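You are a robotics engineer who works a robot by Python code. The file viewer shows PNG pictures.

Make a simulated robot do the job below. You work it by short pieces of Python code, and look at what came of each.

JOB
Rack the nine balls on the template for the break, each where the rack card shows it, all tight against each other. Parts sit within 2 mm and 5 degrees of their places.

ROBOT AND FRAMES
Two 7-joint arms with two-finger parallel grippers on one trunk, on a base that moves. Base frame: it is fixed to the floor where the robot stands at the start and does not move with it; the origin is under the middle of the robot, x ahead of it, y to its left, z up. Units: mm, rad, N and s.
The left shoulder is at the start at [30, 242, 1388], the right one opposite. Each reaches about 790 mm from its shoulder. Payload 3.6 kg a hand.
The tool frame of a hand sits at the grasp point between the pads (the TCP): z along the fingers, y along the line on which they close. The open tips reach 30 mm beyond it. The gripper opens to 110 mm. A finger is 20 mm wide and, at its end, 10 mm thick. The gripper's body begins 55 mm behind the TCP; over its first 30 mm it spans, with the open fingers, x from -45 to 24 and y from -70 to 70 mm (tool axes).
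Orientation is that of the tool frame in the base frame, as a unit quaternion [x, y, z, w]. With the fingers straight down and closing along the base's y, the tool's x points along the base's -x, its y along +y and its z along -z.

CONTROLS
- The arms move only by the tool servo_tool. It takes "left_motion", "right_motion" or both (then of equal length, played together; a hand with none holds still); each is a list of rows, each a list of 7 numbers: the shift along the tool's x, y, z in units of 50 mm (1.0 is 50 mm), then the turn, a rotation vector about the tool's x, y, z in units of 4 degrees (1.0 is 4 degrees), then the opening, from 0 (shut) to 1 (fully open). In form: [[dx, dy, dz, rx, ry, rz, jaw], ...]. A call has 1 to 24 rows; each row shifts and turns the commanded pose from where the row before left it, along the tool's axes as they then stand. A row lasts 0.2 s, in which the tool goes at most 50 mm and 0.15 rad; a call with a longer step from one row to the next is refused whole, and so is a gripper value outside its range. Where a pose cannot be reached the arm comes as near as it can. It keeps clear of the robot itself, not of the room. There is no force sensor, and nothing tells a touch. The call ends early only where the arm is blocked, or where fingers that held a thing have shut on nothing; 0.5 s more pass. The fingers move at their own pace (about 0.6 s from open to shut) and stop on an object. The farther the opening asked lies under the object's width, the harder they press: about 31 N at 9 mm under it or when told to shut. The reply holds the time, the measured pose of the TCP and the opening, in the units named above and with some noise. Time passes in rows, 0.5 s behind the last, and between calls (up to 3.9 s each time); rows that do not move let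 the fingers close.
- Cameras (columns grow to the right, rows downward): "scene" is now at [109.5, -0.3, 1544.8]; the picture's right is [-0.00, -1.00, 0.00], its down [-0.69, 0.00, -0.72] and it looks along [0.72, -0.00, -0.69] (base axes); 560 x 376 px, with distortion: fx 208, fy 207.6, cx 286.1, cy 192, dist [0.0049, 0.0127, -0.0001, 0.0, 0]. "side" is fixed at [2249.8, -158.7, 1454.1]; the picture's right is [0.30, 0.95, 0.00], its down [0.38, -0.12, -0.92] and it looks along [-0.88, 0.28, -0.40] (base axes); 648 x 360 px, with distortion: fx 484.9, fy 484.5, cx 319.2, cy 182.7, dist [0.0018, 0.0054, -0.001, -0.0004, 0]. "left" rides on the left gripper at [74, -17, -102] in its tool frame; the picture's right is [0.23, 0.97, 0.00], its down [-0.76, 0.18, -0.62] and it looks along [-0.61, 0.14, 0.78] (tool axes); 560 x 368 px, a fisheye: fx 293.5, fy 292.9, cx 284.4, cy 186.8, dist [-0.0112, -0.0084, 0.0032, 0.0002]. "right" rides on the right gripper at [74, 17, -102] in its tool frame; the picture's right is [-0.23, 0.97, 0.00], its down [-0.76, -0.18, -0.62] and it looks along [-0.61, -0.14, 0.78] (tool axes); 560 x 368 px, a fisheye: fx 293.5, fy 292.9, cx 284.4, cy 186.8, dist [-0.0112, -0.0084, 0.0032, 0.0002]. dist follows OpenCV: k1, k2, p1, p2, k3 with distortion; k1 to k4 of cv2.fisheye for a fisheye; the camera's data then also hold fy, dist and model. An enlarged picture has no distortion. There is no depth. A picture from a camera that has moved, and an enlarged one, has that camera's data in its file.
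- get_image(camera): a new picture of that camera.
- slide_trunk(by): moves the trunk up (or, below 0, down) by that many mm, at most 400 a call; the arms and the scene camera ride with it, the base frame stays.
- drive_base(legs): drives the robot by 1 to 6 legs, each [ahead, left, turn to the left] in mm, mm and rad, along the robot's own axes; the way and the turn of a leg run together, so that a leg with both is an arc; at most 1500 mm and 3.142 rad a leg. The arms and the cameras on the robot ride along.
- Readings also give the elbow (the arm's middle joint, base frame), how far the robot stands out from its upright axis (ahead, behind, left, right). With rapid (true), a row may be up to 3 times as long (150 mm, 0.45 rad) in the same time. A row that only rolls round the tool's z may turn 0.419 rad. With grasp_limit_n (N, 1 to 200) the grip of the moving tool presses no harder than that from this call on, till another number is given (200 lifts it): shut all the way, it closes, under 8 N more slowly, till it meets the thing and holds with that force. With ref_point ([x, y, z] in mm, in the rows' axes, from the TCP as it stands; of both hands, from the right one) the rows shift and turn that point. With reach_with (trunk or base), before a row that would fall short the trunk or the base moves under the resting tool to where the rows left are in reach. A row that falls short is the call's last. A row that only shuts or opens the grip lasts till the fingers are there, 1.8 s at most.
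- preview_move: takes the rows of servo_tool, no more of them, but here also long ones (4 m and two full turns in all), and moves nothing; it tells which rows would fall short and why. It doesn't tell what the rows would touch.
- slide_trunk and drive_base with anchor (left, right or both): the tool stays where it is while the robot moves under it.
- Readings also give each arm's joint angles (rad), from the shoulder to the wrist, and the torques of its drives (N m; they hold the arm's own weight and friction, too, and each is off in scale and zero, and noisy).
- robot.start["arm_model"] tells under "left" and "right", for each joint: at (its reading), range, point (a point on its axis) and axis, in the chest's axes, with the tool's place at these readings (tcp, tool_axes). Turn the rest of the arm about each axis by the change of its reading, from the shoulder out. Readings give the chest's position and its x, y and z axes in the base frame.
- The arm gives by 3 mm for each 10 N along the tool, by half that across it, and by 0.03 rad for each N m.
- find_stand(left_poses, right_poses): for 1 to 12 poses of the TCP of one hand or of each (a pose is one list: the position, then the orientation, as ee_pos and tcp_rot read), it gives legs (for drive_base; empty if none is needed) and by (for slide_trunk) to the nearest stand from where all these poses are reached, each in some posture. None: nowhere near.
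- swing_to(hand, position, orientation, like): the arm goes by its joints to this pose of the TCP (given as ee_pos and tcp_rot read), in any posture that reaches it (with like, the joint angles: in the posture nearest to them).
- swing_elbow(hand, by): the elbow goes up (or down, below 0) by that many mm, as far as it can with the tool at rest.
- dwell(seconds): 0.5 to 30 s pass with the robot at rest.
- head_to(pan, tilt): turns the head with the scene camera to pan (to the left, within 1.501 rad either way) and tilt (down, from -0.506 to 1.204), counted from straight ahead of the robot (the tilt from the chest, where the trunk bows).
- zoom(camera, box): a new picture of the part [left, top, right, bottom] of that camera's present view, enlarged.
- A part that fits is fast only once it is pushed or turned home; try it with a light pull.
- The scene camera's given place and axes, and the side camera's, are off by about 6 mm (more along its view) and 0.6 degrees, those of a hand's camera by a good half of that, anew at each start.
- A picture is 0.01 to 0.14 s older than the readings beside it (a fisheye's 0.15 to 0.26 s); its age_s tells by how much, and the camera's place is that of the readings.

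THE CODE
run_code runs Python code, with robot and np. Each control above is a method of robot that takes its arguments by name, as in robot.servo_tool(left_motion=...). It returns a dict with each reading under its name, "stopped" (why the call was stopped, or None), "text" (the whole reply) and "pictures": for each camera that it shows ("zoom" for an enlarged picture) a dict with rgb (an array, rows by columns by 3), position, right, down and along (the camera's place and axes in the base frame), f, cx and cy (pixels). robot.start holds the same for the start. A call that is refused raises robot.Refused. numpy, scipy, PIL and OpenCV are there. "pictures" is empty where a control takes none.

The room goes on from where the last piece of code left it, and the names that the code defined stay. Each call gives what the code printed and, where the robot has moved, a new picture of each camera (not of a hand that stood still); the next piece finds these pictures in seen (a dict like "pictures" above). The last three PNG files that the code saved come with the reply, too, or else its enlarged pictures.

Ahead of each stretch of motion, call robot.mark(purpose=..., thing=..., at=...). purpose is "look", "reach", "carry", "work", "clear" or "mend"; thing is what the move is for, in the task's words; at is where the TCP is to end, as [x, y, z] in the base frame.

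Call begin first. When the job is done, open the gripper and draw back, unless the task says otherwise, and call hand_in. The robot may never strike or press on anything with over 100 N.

Request:
begin()

```text
The code runs in /workdir/runs/start0.
t: 0.0
left_ee_pos: [393.6, 123.3, 1014.8]
left_tcp_rot: [0.0, 1.0, -0.001, 0.001]
left_gripper_width: 109.7
left_joint angles: [0.293, -0.079, -0.311, 1.78, 1.293, -2.848, 1.609]
left_joint torques: [6.53, -3.91, 0.16, 5.83, 0.02, 0.03, 0.04]
left_elbow: [139.0, 210.7, 1095.8]
right_ee_pos: [391.9, -128.4, 953.2]
right_tcp_rot: [0.0, 1.0, 0.0, -0.001]
right_gripper_width: 110.2
right_joint angles: [1.309, 0.471, -1.998, 1.648, -2.257, 1.239, -2.159]
right_joint torques: [13.79, 1.08, 5.69, 0.21, -0.02, 0.04, -0.08]
right_elbow: [303.9, -362.4, 1293.9]
trunk travel left (down, up): [-502.0, 261.0]
robot x, y, heading: [0.2, -1.0, -0.001]
stands out: [450.0, 280.0, 299.0, 434.0]
chest position: [10.2, 1.1, 1388.9]
chest axes: [[0.9996, 0.0, -0.0274], [0.0, 1.0, 0.0001], [0.0274, -0.0001, 0.9996]]
head pan, tilt: [-0.002, 0.768]
at 0 s; pictures: scene, right, left, side
```

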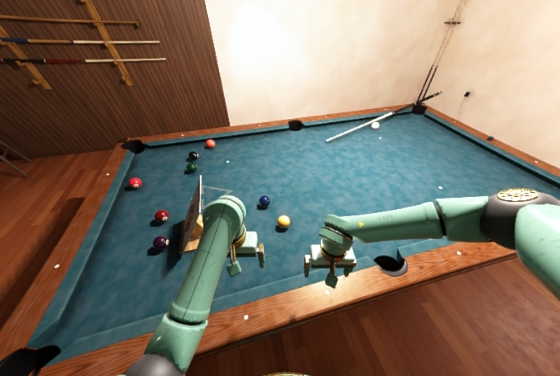

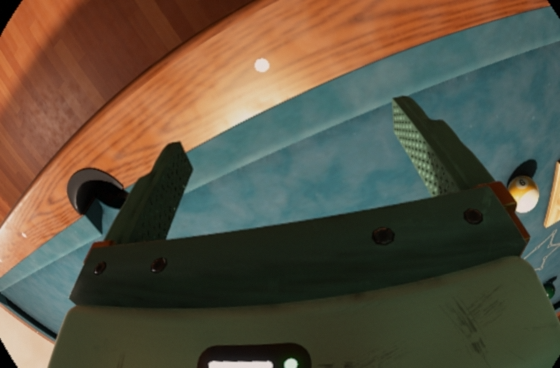

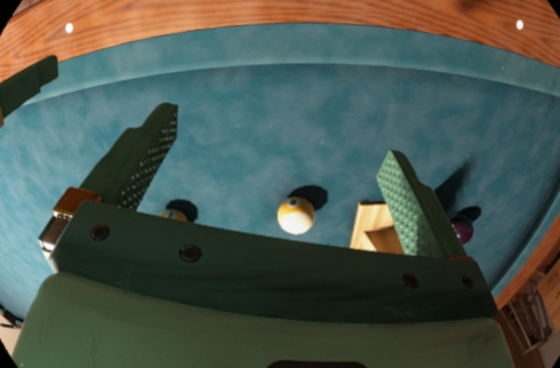

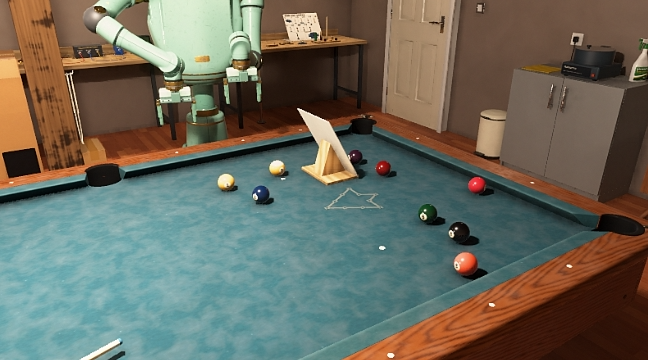

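```python
from PIL import Image
import cv2
print(robot.start.keys())
for k,v in robot.start['pictures'].items():
    print(k,{a:(b if a!='rgb' else b.shape) for a,b in v.items()})
def zz(cam,box,name=None):
    r=robot.zoom(camera=cam,box=box)
    p=r['pictures']['zoom']
    if name: Image.fromarray(p['rgb']).save(name)
    return p
a=zz('side',[280,95,420,225],'a.png')
b=zz('scene',[120,130,310,270],'b.png')
c=zz('side',[310,170,400,225],'c.png')
print({k:(v if k!='rgb' else v.shape) for k,v in a.items()})
print(robot.start['arm_model'])
```

```text
dict_keys(['stopped', 'text', 't', 'left_ee_pos', 'left_tcp_rot', 'left_gripper_width', 'left_joint angles', 'left_joint torques', 'left_elbow', 'right_ee_pos', 'right_tcp_rot', 'right_gripper_width', 'right_joint angles', 'right_joint torques', 'right_elbow', 'trunk travel left (down, up)', 'robot x, y, heading', 'stands out', 'chest position', 'chest axes', 'head pan, tilt', 'pictures', 'arm_model'])
scene {'position': array([ 1.0950e+02, -3.0000e-01,  1.5448e+03]), 'right': array([-0.0025, -1.    ,  0.    ]), 'down': array([-0.6948,  0.0018, -0.7192]), 'along': array([ 0.7192, -0.0017, -0.6948]), 'f': 208.0, 'cx': 286.1, 'cy': 192.0, 'fy': 207.6, 'dist': array([ 0.0049,  0.0127, -0.0001,  0.    ,  0.    ]), 'model': 'radial', 'age_s': 0.033, 'rgb': (376, 560, 3)}
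right {'position': array([ 317.3, -110.8, 1054.3]), 'right': array([2.253e-01, 9.743e-01, 4.000e-04]), 'down': array([ 0.7623, -0.1766,  0.6226]), 'along': array([ 0.6067, -0.14  , -0.7825]), 'f': 293.5, 'cx': 284.4, 'cy': 186.8, 'fy': 292.9, 'dist': array([-0.0112, -0.0084,  0.0032,  0.0002]), 'model': 'fisheye', 'age_s': 0.197, 'rgb': (368, 560, 3)}
left {'position': array([ 319.7,  106. , 1116.1]), 'right': array([-2.273e-01,  9.738e-01, -4.000e-04]), 'down': array([0.7618, 0.178 , 0.6228]), 'along': array([ 0.6066,  0.1412, -0.7824]), 'f': 293.5, 'cx': 284.4, 'cy': 186.8, 'fy': 292.9, 'dist': array([-0.0112, -0.0084,  0.0032,  0.0002]), 'model': 'fisheye', 'age_s': 0.197, 'rgb': (368, 560, 3)}
side {'position': array([2249.8, -158.7, 1454.1]), 'right': array([0.3021, 0.9533, 0.    ]), 'down': array([ 0.3775, -0.1197, -0.9182]), 'along': array([-0.8753,  0.2774, -0.396 ]), 'f': 484.9, 'cx': 319.2, 'cy': 182.7, 'fy': 484.5, 'dist': array([ 0.0018,  0.0054, -0.001 , -0.0004,  0.    ]), 'model': 'radial', 'age_s': 0.096, 'rgb': (360, 648, 3)}
{'position': array([2249.8, -158.7, 1454.1]), 'right': array([0.3021, 0.9533, 0.    ]), 'down': array([ 0.3775, -0.1197, -0.9182]), 'along': array([-0.8753,  0.2774, -0.396 ]), 'f': 1338.9, 'cx': 238.7, 'cy': 242.2, 'age_s': 0.096, 'rgb': (359, 648, 3)}
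{'left': {'at': [0.29356, -0.07784, -0.31137, 1.78006, 1.29399, -2.84803, 1.60902], 'range': [[-1.15192, 2.96706], [-0.40143, 2.56563], [-2.56563, 2.56563], [0.03491, 2.51327], [-2.86234, 2.86234], [-2.86234, 2.86234], [-3.00197, 3.00197]], 'point': [[19.4, 173.8, 0.2], [19.4, 241.8, 0.2], [46.5, 234.5, -89.1], [135.9, 208.6, -288.8], [225.6, 178.5, -269.0], [387.1, 123.1, -173.0], [388.6, 123.1, -227.9]], 'axis': [[0.0, -1.0, 0.0001], [0.9571, 0.0, 0.2897], [-0.2888, 0.0779, 0.9542], [-0.3147, -0.949, -0.0178], [-0.8244, 0.2826, -0.4903], [-0.8786, 0.0331, 0.4763], [-0.0273, 0.0002, 0.9996]], 'slides': [False, False, False, False, False, False, False], 'tcp': [392.3, 123.1, -362.9], 'tool_axes': [[-0.9996, -0.0001, -0.0273], [-0.0001, 1.0, -0.0002], [0.0273, -0.0002, -0.9996]]}, 'right': {'at': [1.3083, 0.47176, -1.9991, 1.64689, -2.25671, 1.23849, -2.15932], 'range': [[-1.15192, 2.96706], [-0.40143, 2.56563], [-2.56563, 2.56563], [0.03491, 2.51327], [-2.86234, 2.86234], [-2.86234, 2.86234], [-3.00197, 3.00197]], 'point': [[19.4, -173.6, 0.3], [19.4, -241.6, 0.3], [100.0, -284.2, -21.3], [296.4, -359.8, -86.6], [342.8, -293.6, -139.5], [386.9, -128.6, -235.4], [388.4, -128.6, -290.3]], 'axis': [[0.0, -1.0, 0.0001], [-0.2592, 0.0, -0.9658], [0.8603, -0.4545, -0.2309], [0.4181, 0.37, 0.8296], [0.2254, 0.8425, -0.4894], [-0.7063, 0.4808, -0.5196], [0.0268, -0.0006, -0.9996]], 'slides': [False, False, False, False, False, False, False], 'tcp': [392.0, -128.7, -425.3], 'tool_axes': [[-0.9996, 0.0005, -0.0268], [0.0005, 1.0, -0.0006], [0.0268, -0.0006, -0.9996]]}}
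at 0 s; pictures: a.png, b.png, c.png
```

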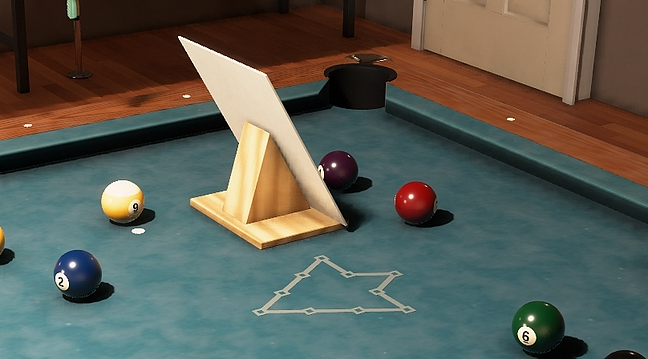

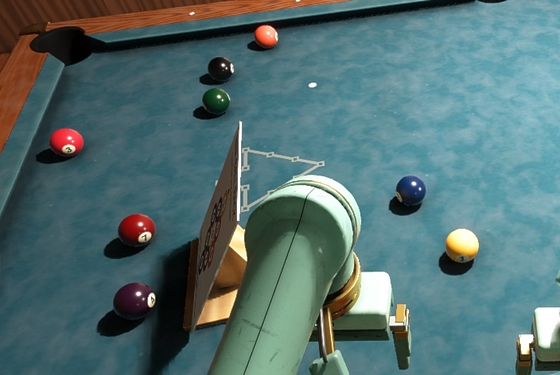

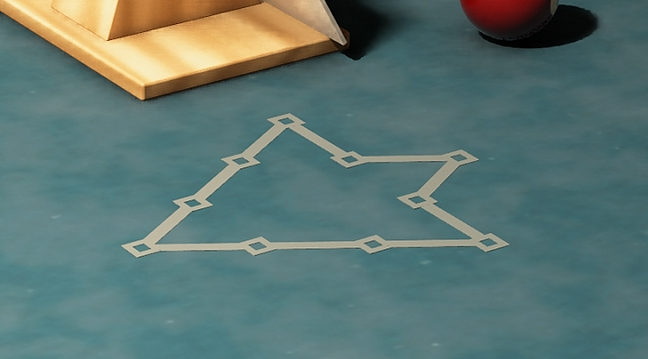

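```python
a=zz('scene',[160,170,220,260],'a.png')
b=zz('side',[400,160,510,290],'b.png')
c=zz('side',[200,140,310,215],'c.png')
```

```text
at 0 s; pictures: a.png, b.png, c.png
```

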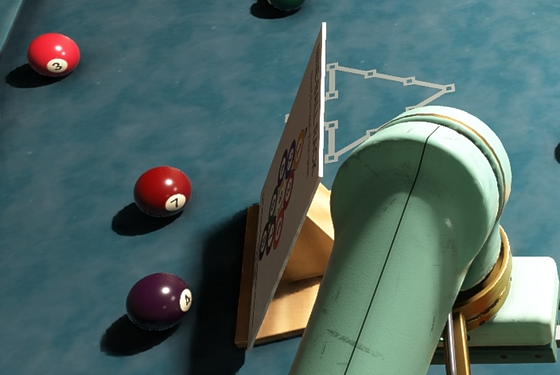

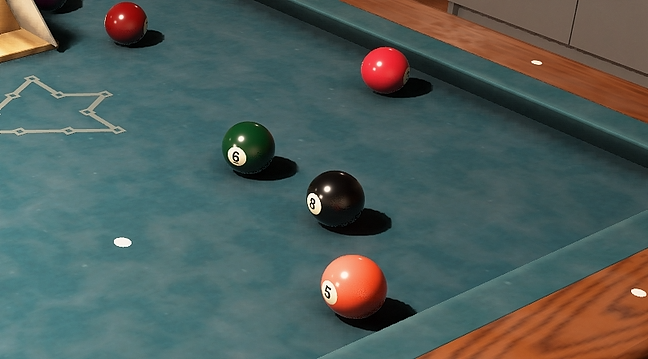

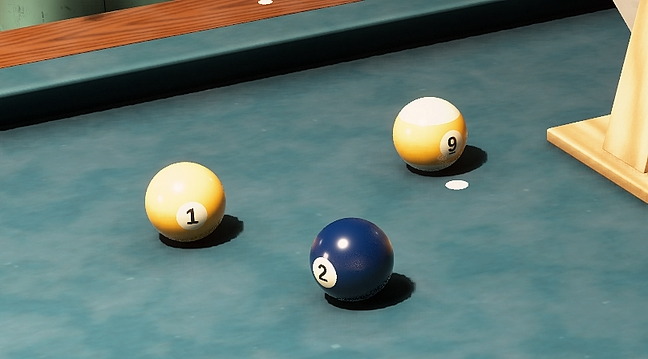

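```python
from scipy.spatial.transform import Rotation as Rot
from scipy.optimize import least_squares
np.set_printoptions(precision=2,suppress=True,linewidth=160)
def Rc(p): 
    M=np.array([p['right'],p['down'],p['along']],float).T
    u,s,vt=np.linalg.svd(M); return u@vt
def Kc(p): return np.array([[p['f'],0,p['cx']],[0,p.get('fy',p['f']),p['cy']],[0,0,1.]])
def camray(p,uv):
    uv=np.array(uv,float).reshape(-1,1,2)
    m=p.get('model')
    if m=='fisheye': n=cv2.fisheye.undistortPoints(uv,Kc(p),np.array(p['dist'],float))
    elif m=='radial': n=cv2.undistortPoints(uv,Kc(p),np.array(p['dist'],float))
    else: n=(uv-[p['cx'],p['cy']])/[p['f'],p.get('fy',p['f'])]
    n=n.reshape(-1,2); d=np.c_[n,np.ones(len(n))]
    return d/np.linalg.norm(d,axis=1)[:,None]
def ray(p,uv): return camray(p,uv)@Rc(p).T
def proj(p,X):
    X=np.array(X,float).reshape(-1,3); c=(X-p['position'])@Rc(p)
    m=p.get('model')
    if m=='fisheye': return cv2.fisheye.projectPoints(c.reshape(-1,1,3),np.zeros(3),np.zeros(3),Kc(p),np.array(p['dist'],float))[0].reshape(-1,2)
    if m=='radial': return cv2.projectPoints(c,np.zeros(3),np.zeros(3),Kc(p),np.array(p['dist'],float))[0].reshape(-1,2)
    return c[:,:2]/c[:,2:]*[p['f'],p.get('fy',p['f'])]+[p['cx'],p['cy']]
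def onz(p,uv,z):
    d=ray(p,uv); t=(z-p['position'][2])/d[:,2]
    return p['position']+d*t[:,None]
def tri(obs):
    A=np.zeros((3,3));b=np.zeros(3);L=[]
    for p,uv in obs:
        d=ray(p,uv)[0];M=np.eye(3)-np.outer(d,d);A+=M;b+=M@p['position'];L.append((M,p['position']))
    X=np.linalg.solve(A,b)
    return X,[round(float(np.linalg.norm(M@(X-o))),1) for M,o in L]
S0=robot.start['pictures']
sA=zz('side',[280,95,420,225]); scB=zz('scene',[120,130,310,270]); sT=zz('side',[310,170,400,225]); scC=a; sB=b; sC=c
O={1:[(sC,(186,201)),(scB,(462,245))],2:[(sC,(351,259)),(scB,(410,190))],3:[(sB,(385,70)),(scB,(67,142))],4:[(sA,(338,170)),(scB,(135,301))],
5:[(sB,(354,286)),(scB,(266,36))],6:[(sB,(248,147)),(scB,(216,101))],7:[(sA,(416,202)),(scB,(137,231))],8:[(sB,(335,198)),(scB,(220,69))],9:[(sC,(430,133)),(S0['left'],(296,216))]}
for k,o in O.items(): print(k,*tri(o))
print('apex',*tri([(sT,(140,247)),(scC,(450,87))]))
print('r2',*tri([(sT,(258,245)),(scC,(410,80))]))
print('r3',*tri([(sT,(374,243)),(scC,(371,74))]))
print('r4',*tri([(sT,(490,242)),(scC,(332,67))]))
print('r4b',*tri([(sT,(286,121)),(scC,(332,159))]))
print('card top far',*tri([(sA,(266,72)),(scC,(324,22))]))
print('card top near',*tri([(sA,(179,37)),(scC,(322,177))]))
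print('card bottom far',*tri([(sA,(346,225)),(scC,(261,194))]))
d=zz('scene',[183,195,203,235],'a.png')
print(d['f'],scC['f'])
```

```text
1 [692.51   4.48 795.96] [5.1, 5.1]
2 [821.03 100.27 794.26] [6.6, 6.6]
3 [963.86 816.88 788.97] [1.0, 1.0]
4 [587.01 516.15 794.15] [0.3, 0.3]
5 [1370.6   512.08  787.49] [6.0, 6.0]
6 [1097.73  553.75  789.11] [3.6, 3.6]
7 [728.05 573.4  791.97] [0.2, 0.2]
8 [1223.22  584.47  787.58] [4.6, 4.6]
9 [618.95 194.78 796.76] [1.1, 1.1]
apex [924.29 291.29 764.74] [4.6, 4.6]
r2 [938.55 347.23 764.06] [4.0, 4.0]
r3 [951.81 402.77 762.86] [3.3, 3.3]
r4 [966.36 458.76 762.08] [3.3, 3.3]
r4b [801.94 412.41 763.39] [2.3, 2.3]
card top far [ 768.81  345.68 1003.45] [0.6, 0.6]
card top near [ 571.77  290.49 1001.75] [0.4, 0.4]
card bottom far [737.48 471.03 776.45] [2.3, 2.3]
1948.6 866.4
at 0 s; pictures: a.png
```

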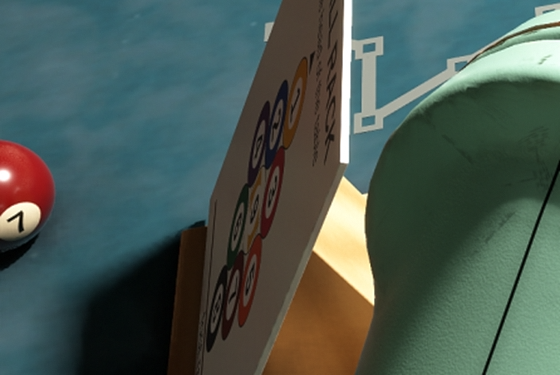

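```python
# card corners in scC: top far (324,22) top near (321,177) bottom far (261,194) bottom near (247,347)
zs=[zz('scene',[184,y-12,200,y+12]) for y in (188,205,220,238)]
print([z['f'] for z in zs])
src=np.array([(323,22),(319.5,178),(246.5,347),(261,194)],np.float32) # viewer facing the card from the foot end: far side is on viewer's left
rays=camray(scC,src)
W,H=630,840
acc=np.zeros((H,W,3));wt=np.zeros((H,W,1))
for z in zs:
    r=rays@Rc(scC).T@Rc(z)
    uv=(r[:,:2]/r[:,2:]*z['f']+[z['cx'],z['cy']]).astype(np.float32)
    Hm=cv2.getPerspectiveTransform(uv,np.array([(0,0),(W,0),(W,H),(0,H)],np.float32))
    acc+=cv2.warpPerspective(z['rgb'].astype(np.float32),Hm,(W,H),flags=cv2.INTER_CUBIC)
    wt+=cv2.warpPerspective(np.ones(z['rgb'].shape[:2],np.float32),Hm,(W,H),flags=cv2.INTER_CUBIC)[...,None]
im=np.clip(acc/np.maximum(wt,1e-3)*2.0,0,255).astype(np.uint8)
Image.fromarray(im).save('card.png')
```

```text
[3245.5, 3245.5, 3256.4, 3256.4]
at 0 s; pictures: card.png
```

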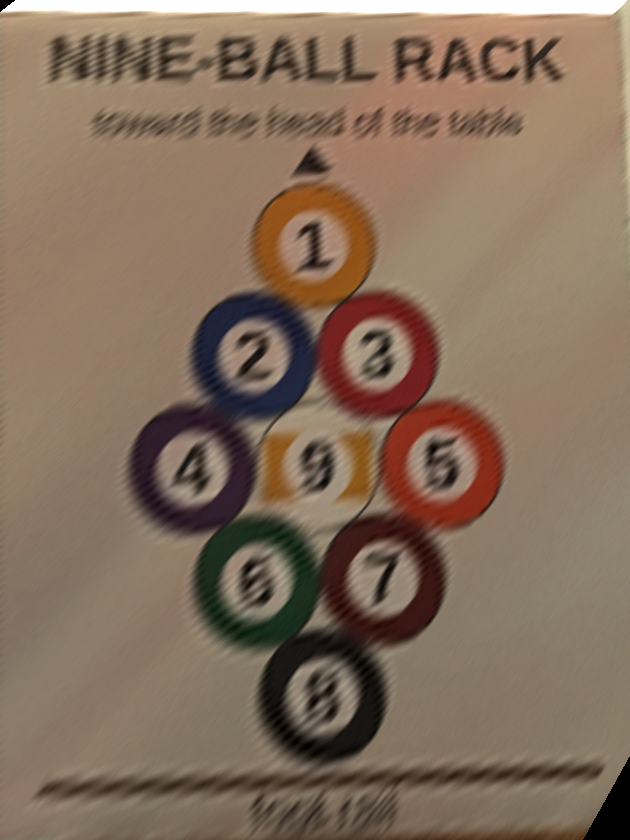

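```python
a=zz('side',[60,0,330,190],'a.png')
b=zz('scene',[0,190,280,376],'b.png')
c=zz('scene',[200,230,440,376],'c.png')
qd=[0,1,0,0]
for P in ([924,291,792],[870,480,792],[692,4,792],[1370,512,792],[964,817,792]):
    for h in ('left','right'):
        try:
            r=robot.find_stand(**{h+'_poses':[P+qd]}); print(P,h,r['text'])
        except Exception as e: print(P,h,e)
```

```text
[924, 291, 792] left legs: None
by: None
[924, 291, 792] right legs: None
by: None
[870, 480, 792] left legs: None
by: None
[870, 480, 792] right legs: [[525.0, 1050.0, 0.0]]
by: -200.0
[692, 4, 792] left legs: [[75.0, -75.0, 0.0], [0.0, 0.0, -0.262]]
by: -300.0
[692, 4, 792] right legs: [[75.0, 75.0, 0.0], [0.0, 0.0, 0.262]]
by: -300.0
[1370, 512, 792] left legs: None
by: None
[1370, 512, 792] right legs: [[1050.0, 1200.0, 0.0]]
by: -300.0
[964, 817, 792] left legs: [[450.0, 1050.0, 0.0], [0.0, 0.0, -1.047]]
by: -200.0
[964, 817, 792] right legs: [[600.0, 1050.0, 0.0]]
by: -100.0
at 0 s; pictures: scene, side, a.png, b.png, c.png
```

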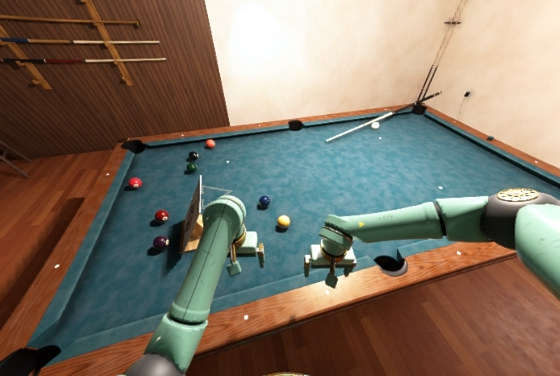

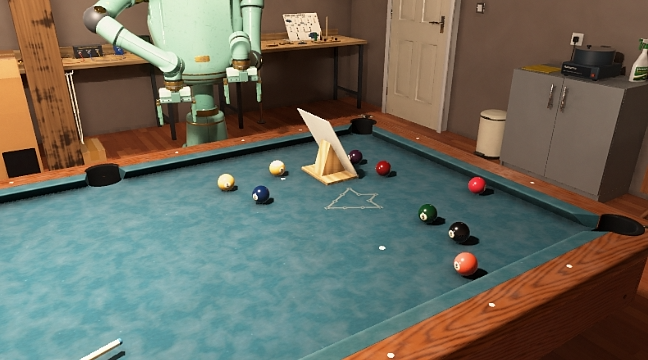

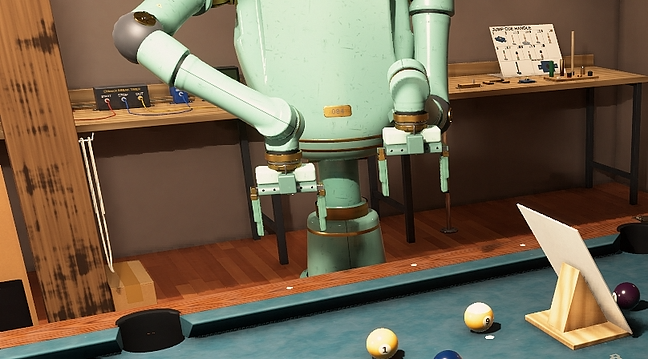

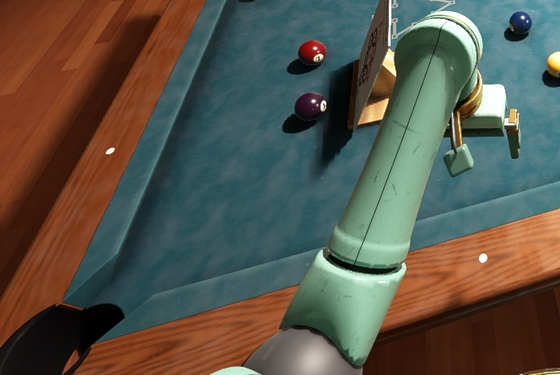

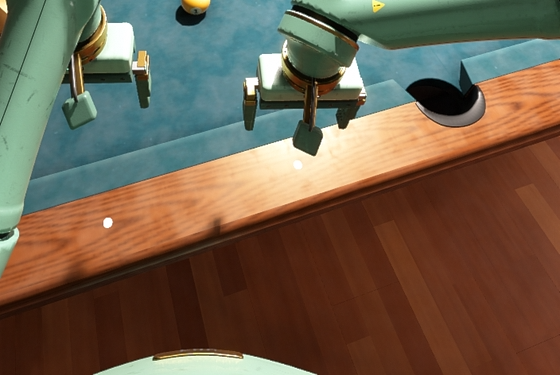

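```python
print(tri([(c,(107,223)),(a,(413,264))]),tri([(c,(297,164)),(a,(290,288))]))
print(tri([(c,(107,223)),(S0['left'],(69,28))]),tri([(c,(297,164)),(S0['left'],(69,28)),(S0['right'],(262,65))]))
for z in (805,):
    print('diamonds',onz(c,[(107,223),(297,164)],z),onz(b,[(110,151),(483,258)],z))
    print('outer edge',onz(c,[(0,305),(280,213),(560,122)],z))
    print('cushion back',onz(c,[(30,212),(400,105)],z),'nose',onz(c,[(35,180),(394,81)],z))
    print('foot outer',onz(b,[(0,285),(150,5)],z),'back',onz(b,[(65,300),(205,0)],z),'nose',onz(b,[(118,252),(228,0)],z))
sd=S0['side']
print('side diamonds',onz(sd,[(391,355),(492,305),(569,266),(533,182),(417,138),(297,130),(239,140),(180,152),(11,182)],805))
print('cabinet floor',onz(sd,[(500,165),(488,158),(385,113),(445,133),(360,108)],0))
print('scene floor/wall',onz(S0['scene'],[(0,163),(112,149),(30,178)],0))
```

```text
(array([305.07, 122.17, 814.56]), [2.6, 2.6]) (array([ 381.06, -143.29,  811.94]), [4.3, 4.3])
(array([ 283.4 ,   79.87, 1069.07]), [44.8, 44.8]) (array([ 377.57, -140.46,  814.32]), [3.3, 1.1, 4.2])
diamonds [[ 307.96  126.41  805.  ]
 [ 383.64 -140.19  805.  ]] [[486.13 839.37 805.  ]
 [308.61 125.65 805.  ]]
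outer edge [[ 219.82  244.34  805.  ]
 [ 319.47 -107.81  805.  ]
 [ 445.21 -556.91  805.  ]]
cushion back [[ 321.56  233.36  805.  ]
 [ 473.47 -317.01  805.  ]] nose [[ 362.64  236.51  805.  ]
 [ 515.09 -319.38  805.  ]]
foot outer [[ 274.66  840.66  805.  ]
 [ 874.31 1037.28  805.  ]] back [[255.71 727.99 805.  ]
 [892.22 910.42 805.  ]] nose [[318.38 698.09 805.  ]
 [892.07 852.03 805.  ]]
side diamonds [[1624.65  179.    805.  ]
 [1555.04  448.    805.  ]
 [1482.92  717.32  805.  ]
 [1029.15  988.39  805.  ]
 [ 479.5   843.38  805.  ]
 [ 211.24  382.14  805.  ]
 [ 275.63  109.76  805.  ]
 [ 356.21 -136.61  805.  ]
 [ 496.16 -695.89  805.  ]]
cabinet floor [[ -863.6   2396.42     0.  ]
 [-1035.81  2402.56     0.  ]
 [-2644.64  2176.35     0.  ]
 [-1774.72  2427.35     0.  ]
 [-2938.1   1989.6      0.  ]]
scene floor/wall [[2211.78 3382.66    0.  ]
 [2546.93 2331.82    0.  ]
 [1939.39 2837.82    0.  ]]
at 0 s; pictures: none, as the robot has not moved
```

```python
def rows_between(p0,R0,p1,R1,jaw):
    d=R0.T@(np.array(p1,float)-p0); rv=Rot.from_matrix(R0.T@R1).as_rotvec()
    return [list(d/50)+list(np.degrees(rv)/4)+[jaw]]
pL=np.array(robot.start['left_ee_pos']);RL=Rot.from_quat(robot.start['left_tcp_rot']).as_matrix()
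for P in ([550,242,850],[620,242,800],[680,242,800],[740,242,800],[800,242,800],[880,242,800],[700,242,500],[800,242,500],[400,242,200]):
    r=robot.preview_move(left_motion=rows_between(pL,RL,P,RL,1)); print(P,r['text'],'\n')
print(r.keys())
```

```text
[550, 242, 850] left hand would fall short: row 1 (row 1: the arm is stretched; short by 27.0 mm and 0.0 rad; the last pose is in reach with the trunk moved by -100.0 mm; with reach_with the robot looks for a place from which the rows are in reach) 

[620, 242, 800] left hand would fall short: row 1 (row 1: the arm is stretched; short by 121.0 mm and 0.0 rad; the last pose is in reach with the trunk moved by -250.0 mm; with reach_with the robot looks for a place from which the rows are in reach) 

[680, 242, 800] left hand would fall short: row 1 (row 1: the arm is stretched; short by 173.0 mm and 0.0 rad; the last pose is in reach with the trunk moved by -350.0 mm; with reach_with the robot looks for a place from which the rows are in reach) 

[740, 242, 800] left hand would fall short: row 1 (row 1: the arm is stretched; short by 225.0 mm and 0.0 rad; the last pose is in reach with the trunk moved by -500.0 mm; with reach_with the robot looks for a place from which the rows are in reach) 

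[800, 242, 800] left hand would fall short: row 1 (row 1: the arm is stretched; short by 280.0 mm and 0.0 rad; no clear posture reaches the last pose from here; it does with the base 200.0 mm ahead and 0.0 to the left and the trunk moved by -300.0; with reach_with the robot looks for a place from which the rows are in reach) 

[880, 242, 800] left hand would fall short: row 1 (row 1: the arm is stretched; short by 351.0 mm and 0.0 rad; no clear posture reaches the last pose from here; it does with the base 300.0 mm ahead and 0.0 to the left and the trunk moved by -300.0; with reach_with the robot looks for a place from which the rows are in reach) 

[700, 242, 500] left hand would fall short: row 1 (row 1: the arm is stretched; short by 395.0 mm and 0.0 rad; the last pose is in reach with the trunk moved by -500.0 mm; with reach_with the robot looks for a place from which the rows are in reach) 

[800, 242, 500] left hand would fall short: row 1 (row 1: the arm is stretched; short by 462.0 mm and 0.0 rad; no clear posture reaches the last pose from here; it does with the base 300.0 mm ahead and 0.0 to the left and the trunk moved by -300.0; with reach_with the robot looks for a place from which the rows are in reach) 

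[400, 242, 200] left hand would fall short: row 1 (row 1: the arm is stretched; short by 531.0 mm and 0.0 rad; the last pose is in reach with the trunk moved by -500.0 mm; with reach_with the robot looks for a place from which the rows are in reach) 

dict_keys(['stopped', 'text', 'left hand would fall short', 'pictures'])
at 0 s; pictures: scene, side
```

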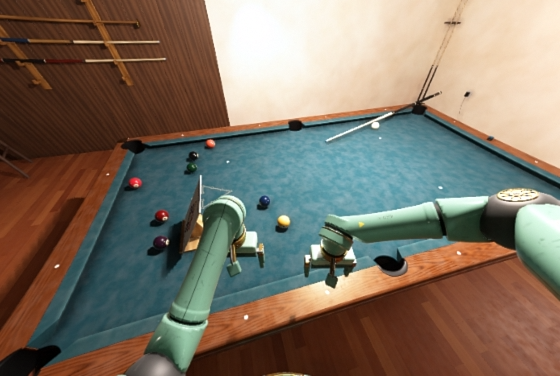

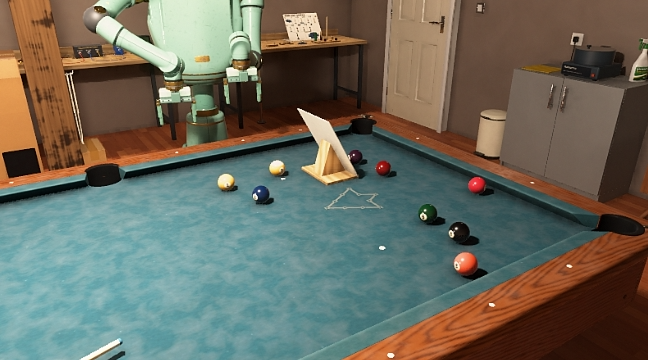

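```python
RB=28.575
cur={k:robot.get_image(camera=k)['pictures'][k] for k in ('scene','side','left','right')}
def zoom_at(cam,X,half,base=None):
    p=(base or cur)[cam]; u,v=proj(p,X)[0]; H,W=p['rgb'].shape[:2]
    hw=half*W/H
    box=[max(0,u-hw),max(0,v-half),min(W,u+hw),min(H,v+half)]
    return zz(cam,[int(round(x)) for x in box])
def blob(z,X,rad=70):
    u,v=proj(z,X)[0]; g=z['rgb'].min(axis=2).astype(np.float32); g=cv2.GaussianBlur(g,(0,0),1)
    yy,xx=np.mgrid[:g.shape[0],:g.shape[1]]; m=(xx-u)**2+(yy-v)**2<rad**2
    bg=np.median(g[m]); mx=g[m].max(); th=(bg+mx)/2
    n,lab,st,ce=cv2.connectedComponentsWithStats(((g>th)&m).astype(np.uint8))
    iy,ix=np.unravel_index(np.argmax(np.where(m,g,0)),g.shape); k=lab[iy,ix]
    return ce[k],st[k,4],mx-bg
TF=dict(o=np.array([924.,291,763]),a=np.radians(15.6))
def Rz(a): return Rot.from_rotvec([0,0,a]).as_matrix()
def T2W(P,tf=None):
    tf=tf or TF; return np.array(P,float)@Rz(tf['a']).T+tf['o']
def W2T(P,tf=None):
    tf=tf or TF; return (np.array(P,float)-tf['o'])@Rz(tf['a'])
D=279.4
def dia(k,e=640,h=46):
    s,i=k
    return {'n':(-e,i*D,h),'f':(e,i*D,h),'e':(i*D,e,h),'h':(i*D,-4*D-e,h)}[s]
want={'scene':[('n',0),('n',-1),('n',-3),('e',-1),('e',1),('f',1),('f',0),('f',-1)],
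      'side':[('n',1),('n',0),('n',-1),('n',-3),('e',-1),('e',1),('f',1),('f',0),('f',-1)],
      'left':[('n',0),('n',1)],'right':[('n',-1)]}
dobs=[];tiles=[]
def tile(z,uv,r=60,txt='',circ=None):
    im=z['rgb'].copy()
    if circ is not None:
        for q in circ: cv2.circle(im,(int(round(q[0])),int(round(q[1]))),1,(0,255,0),-1)
    cv2.drawMarker(im,(int(round(uv[0])),int(round(uv[1]))),(255,0,255),cv2.MARKER_CROSS,8)
    t=cv2.getRectSubPix(im,(int(2*r),int(2*r)),(float(uv[0]),float(uv[1]))); t=cv2.resize(t,(160,160))
    cv2.putText(t,txt,(2,12),0,0.45,(255,255,255),1); return t
def sheet(tiles,name,n=6):
    tiles=tiles+[np.zeros_like(tiles[0])]*((-len(tiles))%n)
    Image.fromarray(np.vstack([np.hstack(tiles[i:i+n]) for i in range(0,len(tiles),n)])).save(name)
for cam,ks in want.items():
    for k in ks:
        X=T2W(dia(k)); z=zoom_at(cam,X,30); uv,ar,con=blob(z,X,60)
        dobs.append((cam,k,z,uv)); tiles.append(tile(z,uv,50,f'{cam}{k}'))
sheet(tiles,'a.png')
```

```text
at 0 s; pictures: a.png
```

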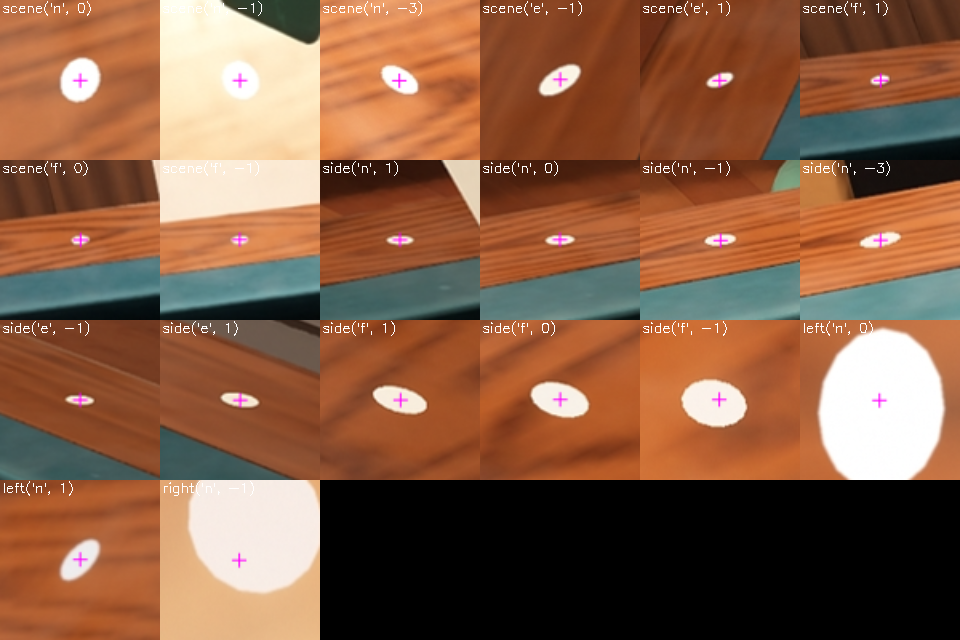

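```python
from scipy.ndimage import map_coordinates
def blob2(z,uv,rad):
    g=cv2.GaussianBlur(z['rgb'].min(axis=2).astype(np.float32),(0,0),1)
    yy,xx=np.mgrid[:g.shape[0],:g.shape[1]]; m=(xx-uv[0])**2+(yy-uv[1])**2<rad**2
    iy,ix=int(round(uv[1])),int(round(uv[0]))
    th=(np.median(g[m])+g[iy,ix])/2
    n,lab,st,ce=cv2.connectedComponentsWithStats(((g>th)&m).astype(np.uint8)); return ce[lab[iy,ix]]
dobs=[(c_,k,z,blob2(z,uv,130 if c_ in('left','right') else 45)) for c_,k,z,uv in dobs]
def samp(rgb,uv):
    return np.stack([map_coordinates(rgb[...,i],[uv[...,1],uv[...,0]],order=1,mode='nearest') for i in range(3)],-1)
def basis(d):
    e1=np.cross(d,[0,0,1.]) if abs(d[2])<0.99 else np.cross(d,[1,0,0.]); e1/=np.linalg.norm(e1); return e1,np.cross(d,e1)
rng=np.random.default_rng(0)
def fit_ball(z,X,search=0.6,rtol=0.08,tolpx=1.0):
    """cone fit of a ball's outline; returns dir, angular radius, inlier px, fraction"""
    d=np.array(X,float)-z['position'];L=np.linalg.norm(d);d/=L;al=np.arcsin(RB/L);e1,e2=basis(d)
    img=np.sqrt(cv2.GaussianBlur(z['rgb'].astype(np.float32),(0,0),1.0)+8)
    N=180;th=np.arange(N)*2*np.pi/N; st=0.5/z['f']; rs=np.arange(al*(1-search),al*(1+search),st)
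    E=np.cos(th)[:,None]*e1+np.sin(th)[:,None]*e2
    dirs=np.cos(rs)[None,:,None]*d+np.sin(rs)[None,:,None]*E[:,None,:]
    uv=proj(z,z['position']+dirs.reshape(-1,3)*100).reshape(N,-1,2)
    v=samp(img,uv); g=np.linalg.norm(np.gradient(v,axis=1),axis=2)
    H,W=img.shape[:2]; g*=((uv[...,0]>2)&(uv[...,0]<W-3)&(uv[...,1]>2)&(uv[...,1]<H-3))
    P=[];I=[];G=[]
    for i in range(N):
        pk=np.where((g[i,1:-1]>g[i,:-2])&(g[i,1:-1]>=g[i,2:])&(g[i,1:-1]>0.08))[0]+1
        for j in pk[np.argsort(-g[i,pk])][:3]:
            o=0.5*(g[i,j-1]-g[i,j+1])/(g[i,j-1]-2*g[i,j]+g[i,j+1]); r=rs[j]+o*st
            P.append(np.cos(r)*d+np.sin(r)*E[i]);I.append(i);G.append(min(g[i,j],0.5))
    P=np.array(P);I=np.array(I);G=np.array(G);tol=tolpx/z['f']
    idx=rng.choice(len(P),(6000,3),p=G/G.sum()); M=P[idx]; ok=np.abs(np.linalg.det(M))>al*al*0.05
    n=np.linalg.solve(M[ok],np.ones((ok.sum(),3,1)))[...,0]; l=np.linalg.norm(n,axis=1); n/=l[:,None]; aa=np.arccos(np.clip(1/l,0,1))
    k=np.abs(aa/al-1)<rtol; n=n[k];aa=aa[k]
    sc=((np.abs(np.arccos(np.clip(n@P.T,-1,1))-aa[:,None])<tol)*G).sum(1); b_=np.argmax(sc); n=n[b_];a_=aa[b_]
    for it in range(4):
        inl=np.abs(np.arccos(np.clip(P@n,-1,1))-a_)<tol*1.2
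        f1,f2=basis(n)
        def res(x):
            m=n+x[0]*f1+x[1]*f2;m=m/np.linalg.norm(m);return (np.arccos(np.clip(P[inl]@m,-1,1))-a_-x[2])*G[inl]*1000
        x=least_squares(res,[0,0,0]).x; n=n+x[0]*f1+x[1]*f2;n/=np.linalg.norm(n);a_+=x[2]
    return dict(d=n,a=a_,px=proj(z,z['position']+P[inl]*100),frac=len(set(I[inl]))/N,X=z['position']+n*RB/np.sin(a_),uv=proj(z,z['position']+n*100)[0])
B0={k:tri(o)[0] for k,o in O.items()}
bobs=[];tiles=[]
for cam,ks in {'scene':[1,2,3,4,5,6,7,8],'side':[1,2,3,4,5,6,7,8,9],'left':[9]}.items():
    for k in ks:
        z=zoom_at(cam,B0[k],31 if cam!='left' else 45); f=fit_ball(z,B0[k],0.5)
        bobs.append((cam,k,z,f)); tiles.append(tile(z,f['uv'],f['a']*z['f']*1.5,f"{cam}{k} {f['frac']:.2f}",f['px']))
        print(cam,k,f['X'],f['frac'])
sheet(tiles,'a.png')
def rectify(z,tf,ur=(-120,120),vr=(-30,230),s=3,h=0):
    us=np.arange(ur[0],ur[1],1/s);vs=np.arange(vr[1],vr[0],-1/s);U,V=np.meshgrid(us,vs)
    uv=proj(z,T2W(np.stack([U,V,U*0+h],-1).reshape(-1,3),tf)).reshape(U.shape+(2,)).astype(np.float32)
    return cv2.remap(z['rgb'],uv[...,0],uv[...,1],cv2.INTER_CUBIC)
zT=zoom_at('side',T2W([0,100,0]),30)
Image.fromarray(rectify(zT,TF,(-150,130))).save('b.png')
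```

```text
scene 1 [697.93  10.37 788.23] 0.9
scene 2 [840.08 108.52 774.64] 0.9666666666666667
scene 3 [968.71 823.77 785.23] 0.9222222222222223
scene 4 [595.91 527.02 779.92] 0.9388888888888889
scene 5 [1372.25  517.35  789.78] 0.9833333333333333
scene 6 [1128.79  574.99  767.71] 0.9444444444444444
scene 7 [742.52 587.12 776.71] 0.9611111111111111
scene 8 [1254.61  603.34  769.73] 0.9166666666666666
side 1 [691.47  -1.11 794.93] 0.9111111111111111
side 2 [817.99  94.58 791.33] 0.8888888888888888
side 3 [978.81 805.02 795.96] 0.9388888888888889
side 4 [583.27 517.84 791.72] 0.8444444444444444
side 5 [1379.62  499.96  790.31] 0.9555555555555556
side 6 [1101.12  548.93  788.24] 0.8777777777777778
side 7 [723.38 575.57 788.69] 0.9777777777777777
side 8 [1231.31  575.2   789.23] 0.8722222222222222
side 9 [616.64 195.99 795.59] 0.9277777777777778
left 9 [622.61 195.31 791.54] 0.9055555555555556
at 0 s; pictures: a.png, b.png
```

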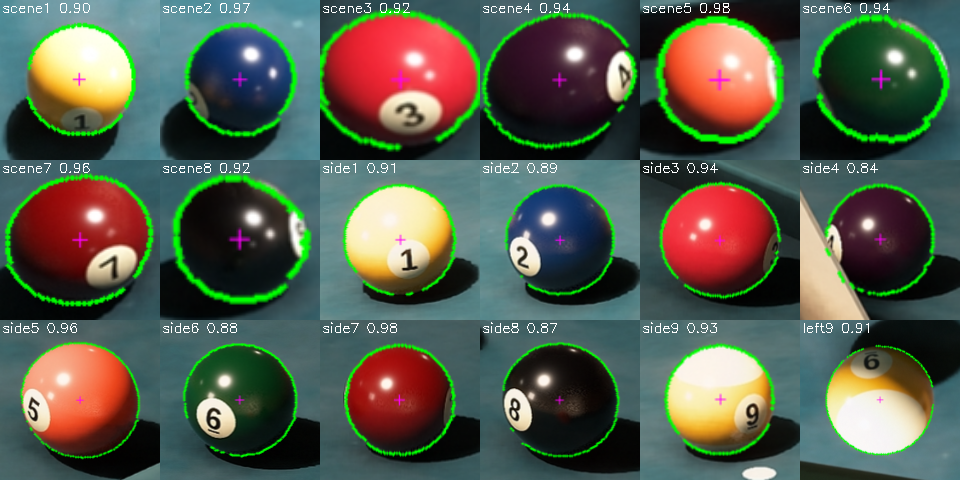

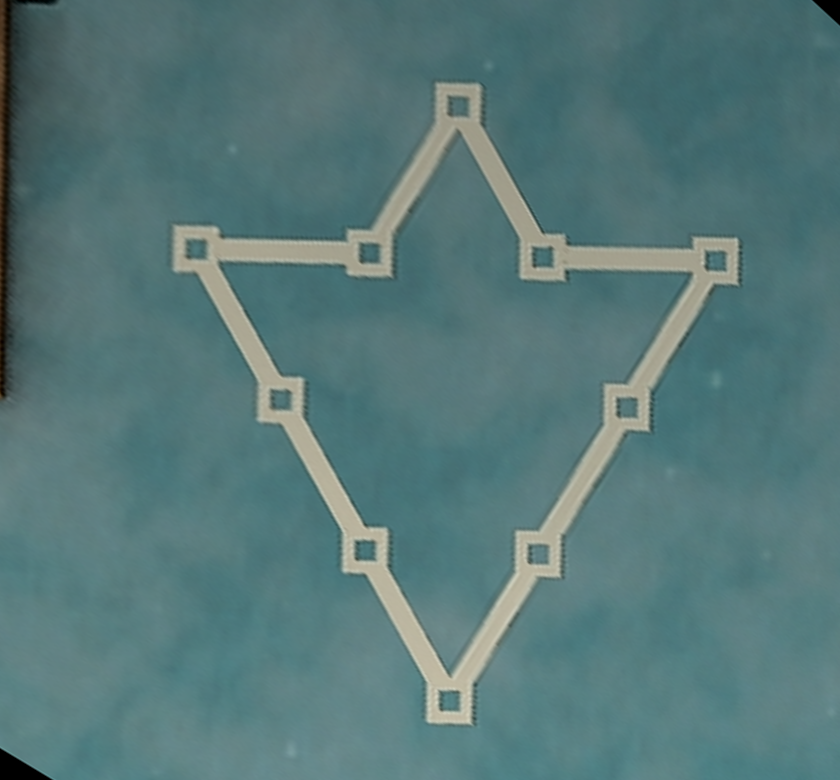

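```python
DB=2*RB; RW=DB*np.sqrt(3)/2
HOLE={1:(0,0),2:(RB,RW),3:(-RB,RW),4:(DB,2*RW),5:(-DB,2*RW),6:(RB,3*RW),7:(-RB,3*RW),8:(0,4*RW),'a':(3*RB,3*RW),'b':(-3*RB,3*RW)}
SLOT={k:np.array(v) for k,v in HOLE.items() if k not in('a','b')}; SLOT[9]=np.array([0,2*RW])
def find_hole(z,tf,k,search=12,s=6):
    u,v=HOLE[k]; w=search+7
    im=rectify(z,tf,(u-w,u+w),(v-w,v+w),s).astype(np.float32); g=im[...,0]
    n=int(6.3*s); ax=np.arange(-n,n+1)/s; m=np.maximum(np.abs(ax)[:,None],np.abs(ax)[None,:])
    t=cv2.GaussianBlur((m>3.7).astype(np.float32),(0,0),0.4*s,borderType=cv2.BORDER_REPLICATE)
    r=cv2.matchTemplate(g,t,cv2.TM_CCOEFF_NORMED); iy,ix=np.unravel_index(np.argmax(r),r.shape); q=r[iy,ix]
    if not(0<iy<r.shape[0]-1 and 0<ix<r.shape[1]-1): return None,0
    ox=0.5*(r[iy,ix-1]-r[iy,ix+1])/(r[iy,ix-1]-2*q+r[iy,ix+1]-1e-9); oy=0.5*(r[iy-1,ix]-r[iy+1,ix])/(r[iy-1,ix]-2*q+r[iy+1,ix]-1e-9)
    P=[u-w+(ix+ox+n)/s, v+w-(iy+oy+n)/s,0]
    return T2W(P,tf),float(q)
def unit(v): v=np.array(v,float); return v/np.linalg.norm(v,axis=-1,keepdims=True)
hobs=[]
zT2=zoom_at('scene',T2W([0,100,0]),31)
for cam,z in(('side',zT),('scene',zT2)):
    for k in HOLE:
        X,q=find_hole(z,TF,k)
        if q>0.8: hobs.append((cam,k,z,unit(X-z['position']))); print(cam,k,W2T(X),round(q,2))
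cams=['scene','side','left','right']
def unpack(x):
    tf=dict(o=x[:3],a=x[3]); e,h,du,dv,da=x[4:9]
    C={c_:(x[9+6*i:12+6*i],x[12+6*i:15+6*i]) for i,c_ in enumerate(cams)}
    Bl={k:np.r_[x[33+2*(k-1):35+2*(k-1)],RB] for k in range(1,10)}
    return tf,e,h,du,dv,da,C,Bl
def res(x):
    tf,e,h,du,dv,da,C,Bl=unpack(x); r=[]
    def add(cam,z,d,X,s):
        dd=Rot.from_rotvec(C[cam][1]).apply(d); r.extend((unit(X-z['position']-C[cam][0])-dd)/s)
    sg={'scene':4e-4,'side':2e-4,'left':1.2e-3,'right':1.2e-3}
    for cam,k,z,uv in dobs: add(cam,z,ray(z,uv)[0],T2W(Rz(da)@dia(k,e,h)+[du,dv,0],tf),sg[cam])
    for cam,k,z,f in bobs: add(cam,z,f['d'],T2W(Bl[k],tf),sg[cam])
    for cam,k,z,d in hobs: add(cam,z,d,T2W(np.r_[HOLE[k],0.2]*[x[-1],x[-1],1],tf),sg[cam])
    for c_ in cams:
        s=1 if c_ in('scene','side') else 0.55
        r.extend(C[c_][0]/(4.5*s)); r.extend(C[c_][1]/(0.006*s))
    r.extend([du/10,dv/10,da/0.03])
    return np.array(r)
x0=np.r_[TF['o'],TF['a'],640,46,0,0,0,np.zeros(24),np.concatenate([W2T(B0[k])[:2] for k in range(1,10)]),1.0]
sol=least_squares(res,x0,x_scale='jac'); tf,e_,h_,du,dv,da,C0,BT=unpack(sol.x)
sd_=np.sqrt(np.diag(np.linalg.inv(sol.jac.T@sol.jac)))
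print('rms',np.sqrt(np.mean(sol.fun**2)),tf,np.degrees(tf['a']),e_,h_,du,dv,np.degrees(da),'scale',sol.x[-1],sd_[:9],sd_[-1])
for c_ in cams: print(c_,C0[c_][0],np.degrees(C0[c_][1]))
for k in BT: print(k,BT[k],T2W(BT[k],tf))
TF=dict(o=tf['o'].copy(),a=tf['a'])
```

```text
side 1 [-0.29 -3.47  0.  ] 0.97
side 2 [29.29 45.46  0.  ] 0.96
side 3 [-28.38  46.66   0.  ] 0.97
side 4 [58.86 94.29  0.  ] 0.96
side 5 [-56.53  96.86   0.  ] 0.97
side 6 [ 30.78 144.44   0.  ] 0.96
side 7 [-26.89 145.78   0.  ] 0.96
side 8 [  2.64 194.7    0.  ] 0.97
side a [ 88.42 143.2    0.  ] 0.95
side b [-84.71 147.09   0.  ] 0.97
scene 1 [4.23 6.45 0.  ] 0.96
scene 2 [32.51 55.37  0.  ] 0.96
scene 4 [ 60.64 104.19   0.  ] 0.96
scene 6 [ 32.51 153.07   0.  ] 0.96
scene 7 [-23.88 153.1    0.  ] 0.96
scene a [ 88.91 152.97   0.  ] 0.96
scene b [-80.22 153.1    0.  ] 0.95
rms 0.3314276006087285 {'o': array([934.58, 288.25, 758.85]), 'a': np.float64(0.2570107801548676)} 14.725632992238568 645.5349888398641 42.20155367062572 -1.9498150858264671 -0.22222539038494415 0.00447480699184851 scale 0.9967440662922176 [1.77 1.77 2.04 0.   0.32 0.16 0.27 0.24 0.  ] 0.0014858186853198663
scene [-4.19 -0.33  2.94] [-0.02 -0.04 -0.86]
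side [1.18 1.83 1.25] [ 0.05 -0.34  0.01]
left [-0.86  1.37 -1.93] [0.04 0.1  0.11]
right [ 1.77 -1.82  0.67] [-0.05 -0.05 -0.01]
1 [-302.24 -217.59   28.57] [697.57   0.99 787.42]
2 [-150.74 -159.45   28.57] [829.31  95.73 787.42]
3 [175.25 494.88  28.57] [978.28 811.43 787.42]
4 [-268.19  306.23   28.57] [597.35 516.25 787.42]
5 [490.3   91.82  28.57] [1385.43  501.69  787.42]
6 [238.09 205.15  28.57] [1112.7   547.19  787.42]
7 [-114.8   322.98   28.57] [741.45 571.44 787.42]
8 [367.96 199.82  28.57] [1239.66  575.05  787.42]
9 [-324.96   -7.91   28.57] [622.3  198.   787.42]
at 0 s; pictures: 083_zoom.png
```

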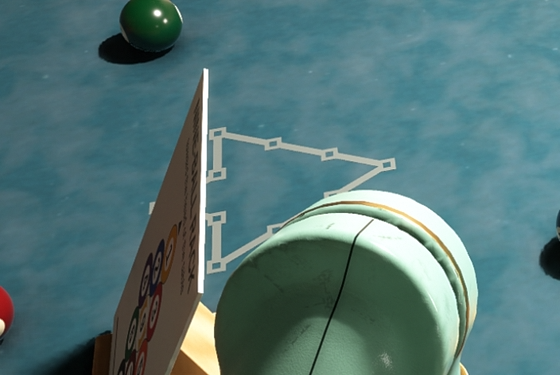

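```python
def corr(p,cam):
    q=dict(p); Rr=Rot.from_rotvec(C0[cam][1]); q['position']=p['position']+C0[cam][0]
    for k in('right','down','along'): q[k]=Rr.apply(p[k])
    return q
zr=TF['o'][2]+42
cs=lambda p:corr(p,'scene'); cd=lambda p:corr(p,'side')
print('near outer',W2T(onz(cs(c),[(0,305),(280,213),(560,122)],zr)))
print('foot outer',W2T(onz(cs(b),[(0,285),(150,5)],zr)), W2T(onz(cd(sA),[(400,42),(640,118)],zr)), W2T(onz(cd(sB),[(430,0),(648,82)],zr)))
for n,o in dict(topfar=[(cd(sA),(266,72)),(cs(scC),(324,22))],topnear=[(cd(sA),(179,37)),(cs(scC),(322,177))],botfar=[(cd(sA),(346,225)),(cs(scC),(261,194))]).items():
    X,e=tri(o); print(n,W2T(X),e)
print('card base',W2T(onz(cd(sA),[(190,206),(262,249),(347,230)],TF['o'][2])))
# robot body: intersect side rays with the vertical plane through the robot axis facing the camera
za=cd(a); n=unit(np.r_[za['position'][:2],0]); t_=np.array([-n[1],n[0],0])
for name,uv in dict(torsoL=(237,55),torsoR=(398,55),torsoBotL=(268,135),torsoBotR=(392,130),bot=(335,160),colL=(318,180),colR=(358,180),col2L=(307,222),col2R=(378,222),col3L=(306,262),col3R=(385,258)).items():
    d=ray(za,uv)[0]; X=za['position']+d*(-(za['position']@n)/(d@n)); print(name,round(X@t_),round(X[2]))
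import re
def need(P):
    t=robot.preview_move(left_motion=rows_between(pL,RL,P,RL,1))['text']
    m=re.search(r'in reach with the trunk moved by (-?[\d.]+)',t); return float(m.group(1)) if m else (None if 'short' in t else 0)
for z in (800,700):
    print(z,[(x,need([x,242,z])) for x in range(600,800,15)])
```

```text
near outer [[-701.41  139.05   42.  ]
 [-699.95 -230.47   42.  ]
 [-699.41 -701.61   42.  ]]
foot outer [[-486.44  703.94   42.  ]
 [ 150.39  732.9    42.  ]] [[-726.71  783.38   42.  ]
 [-179.38  819.83   42.  ]] [[ 65.39 708.02  42.  ]
 [384.07 706.93  42.  ]]
topfar [-133.51   91.54  239.31] [1.3, 1.3]
topnear [-340.78   91.16  235.64] [0.8, 0.8]
botfar [-133.48  221.67   12.18] [0.1, 0.1]
card base [[-324.94   96.17    0.  ]
 [-149.65  100.35    0.  ]
 [-141.95  229.96    0.  ]]
torsoL -196 1225
torsoR 161 1217
torsoBotL -151 1044
torsoBotR 135 1044
bot -4 979
colL -49 933
colR 46 928
col2L -85 831
col2R 85 820
col3L -98 729
col3R 96 725
800 [(600, -250.0), (615, -250.0), (630, -250.0), (645, -300.0), (660, -300.0), (675, -350.0), (690, -350.0), (705, -400.0), (720, -450.0), (735, -450.0), (750, -500.0), (765, -450.0), (780, -450.0), (795, -500.0)]
700 [(600, -300.0), (615, -300.0), (630, -300.0), (645, -350.0), (660, -350.0), (675, -400.0), (690, -400.0), (705, -400.0), (720, -450.0), (735, -450.0), (750, -500.0), (765, -450.0), (780, -450.0), (795, -500.0)]
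at 0 s; pictures: scene, side
```

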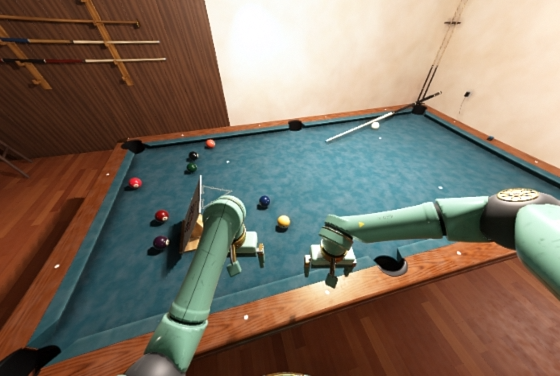

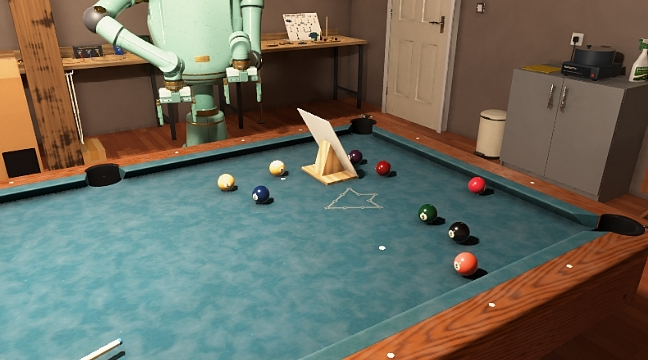

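```python
import time
t0=time.time()
for P in [(-300,-200),(-230,-200),(-180,-150),(-140,-150),(-110,-100),(-80,-100),(-60,-50),(-30,-100),(-100,-300),(-70,-400),(0,200),(0,150),(0,100),(50,80),(-50,60)]:
    W=T2W([P[0],P[1],35])
    for h in('left','right'):
        r=robot.find_stand(**{h+'_poses':[[float(x) for x in W]+qd]})
        if r['legs'] is None: print(P,h,None); continue
        L=np.array(r['legs']).sum(0) if len(r['legs']) else np.zeros(3)
        print(P,h,W2T([L[0],L[1],0])[:2],round(np.degrees(L[2]-TF['a'])),r['by'])
    if time.time()-t0>100: break
z1=zz('side',[540,230,648,360],'a.png')
z2=zz('scene',[0,120,150,376],'b.png')
z3=zz('side',[330,0,648,230],'c.png')
```

```text
(-300, -200) left [-923.68 -132.83] -30 -300.0
(-300, -200) right [-885.55   12.25] 0 -300.0
(-230, -200) left [-870.21 -224.43] -30 -300.0
(-230, -200) right [-866.49   84.78] 15 -300.0
(-180, -150) left [-870.21 -224.43] -45 -300.0
(-180, -150) right [-832.08  -79.35] 45 -200.0
(-140, -150) left [-870.21 -224.43] -45 -300.0
(-140, -150) right [-851.14 -151.89] 75 -300.0
(-110, -100) left [-851.14 -151.89] -75 -300.0
(-110, -100) right [-851.14 -151.89] 75 -300.0
(-80, -100) left [-851.14 -151.89] -75 -300.0
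(-80, -100) right [-851.14 -151.89] 75 -300.0
(-60, -50) left [-832.08  -79.35] -75 -200.0
(-60, -50) right [-851.14 -151.89] 75 -300.0
(-30, -100) left None
(-30, -100) right [-851.14 -151.89] 75 -300.0
(-100, -300) left [-851.14 -151.89] -75 -300.0
(-100, -300) right [-870.21 -224.43] 45 -300.0
(-70, -400) left [-851.14 -151.89] -75 -300.0
(-70, -400) right [-870.21 -224.43] 45 -300.0
(0, 200) left None
(0, 200) right [-202.49  840.84] -15 -200.0
(0, 150) left None
(0, 150) right [-129.96  821.77] -15 -200.0
(0, 100) left None
(0, 100) right [-202.49  840.84] -15 -300.0
(50, 80) left None
(50, 80) right [ 34.18 856.18] -15 -300.0
(-50, 60) left [-847.42  157.32] -75 -300.0
(-50, 60) right [-866.49   84.78] 75 -300.0
at 0 s; pictures: scene, side, a.png, b.png, c.png
```

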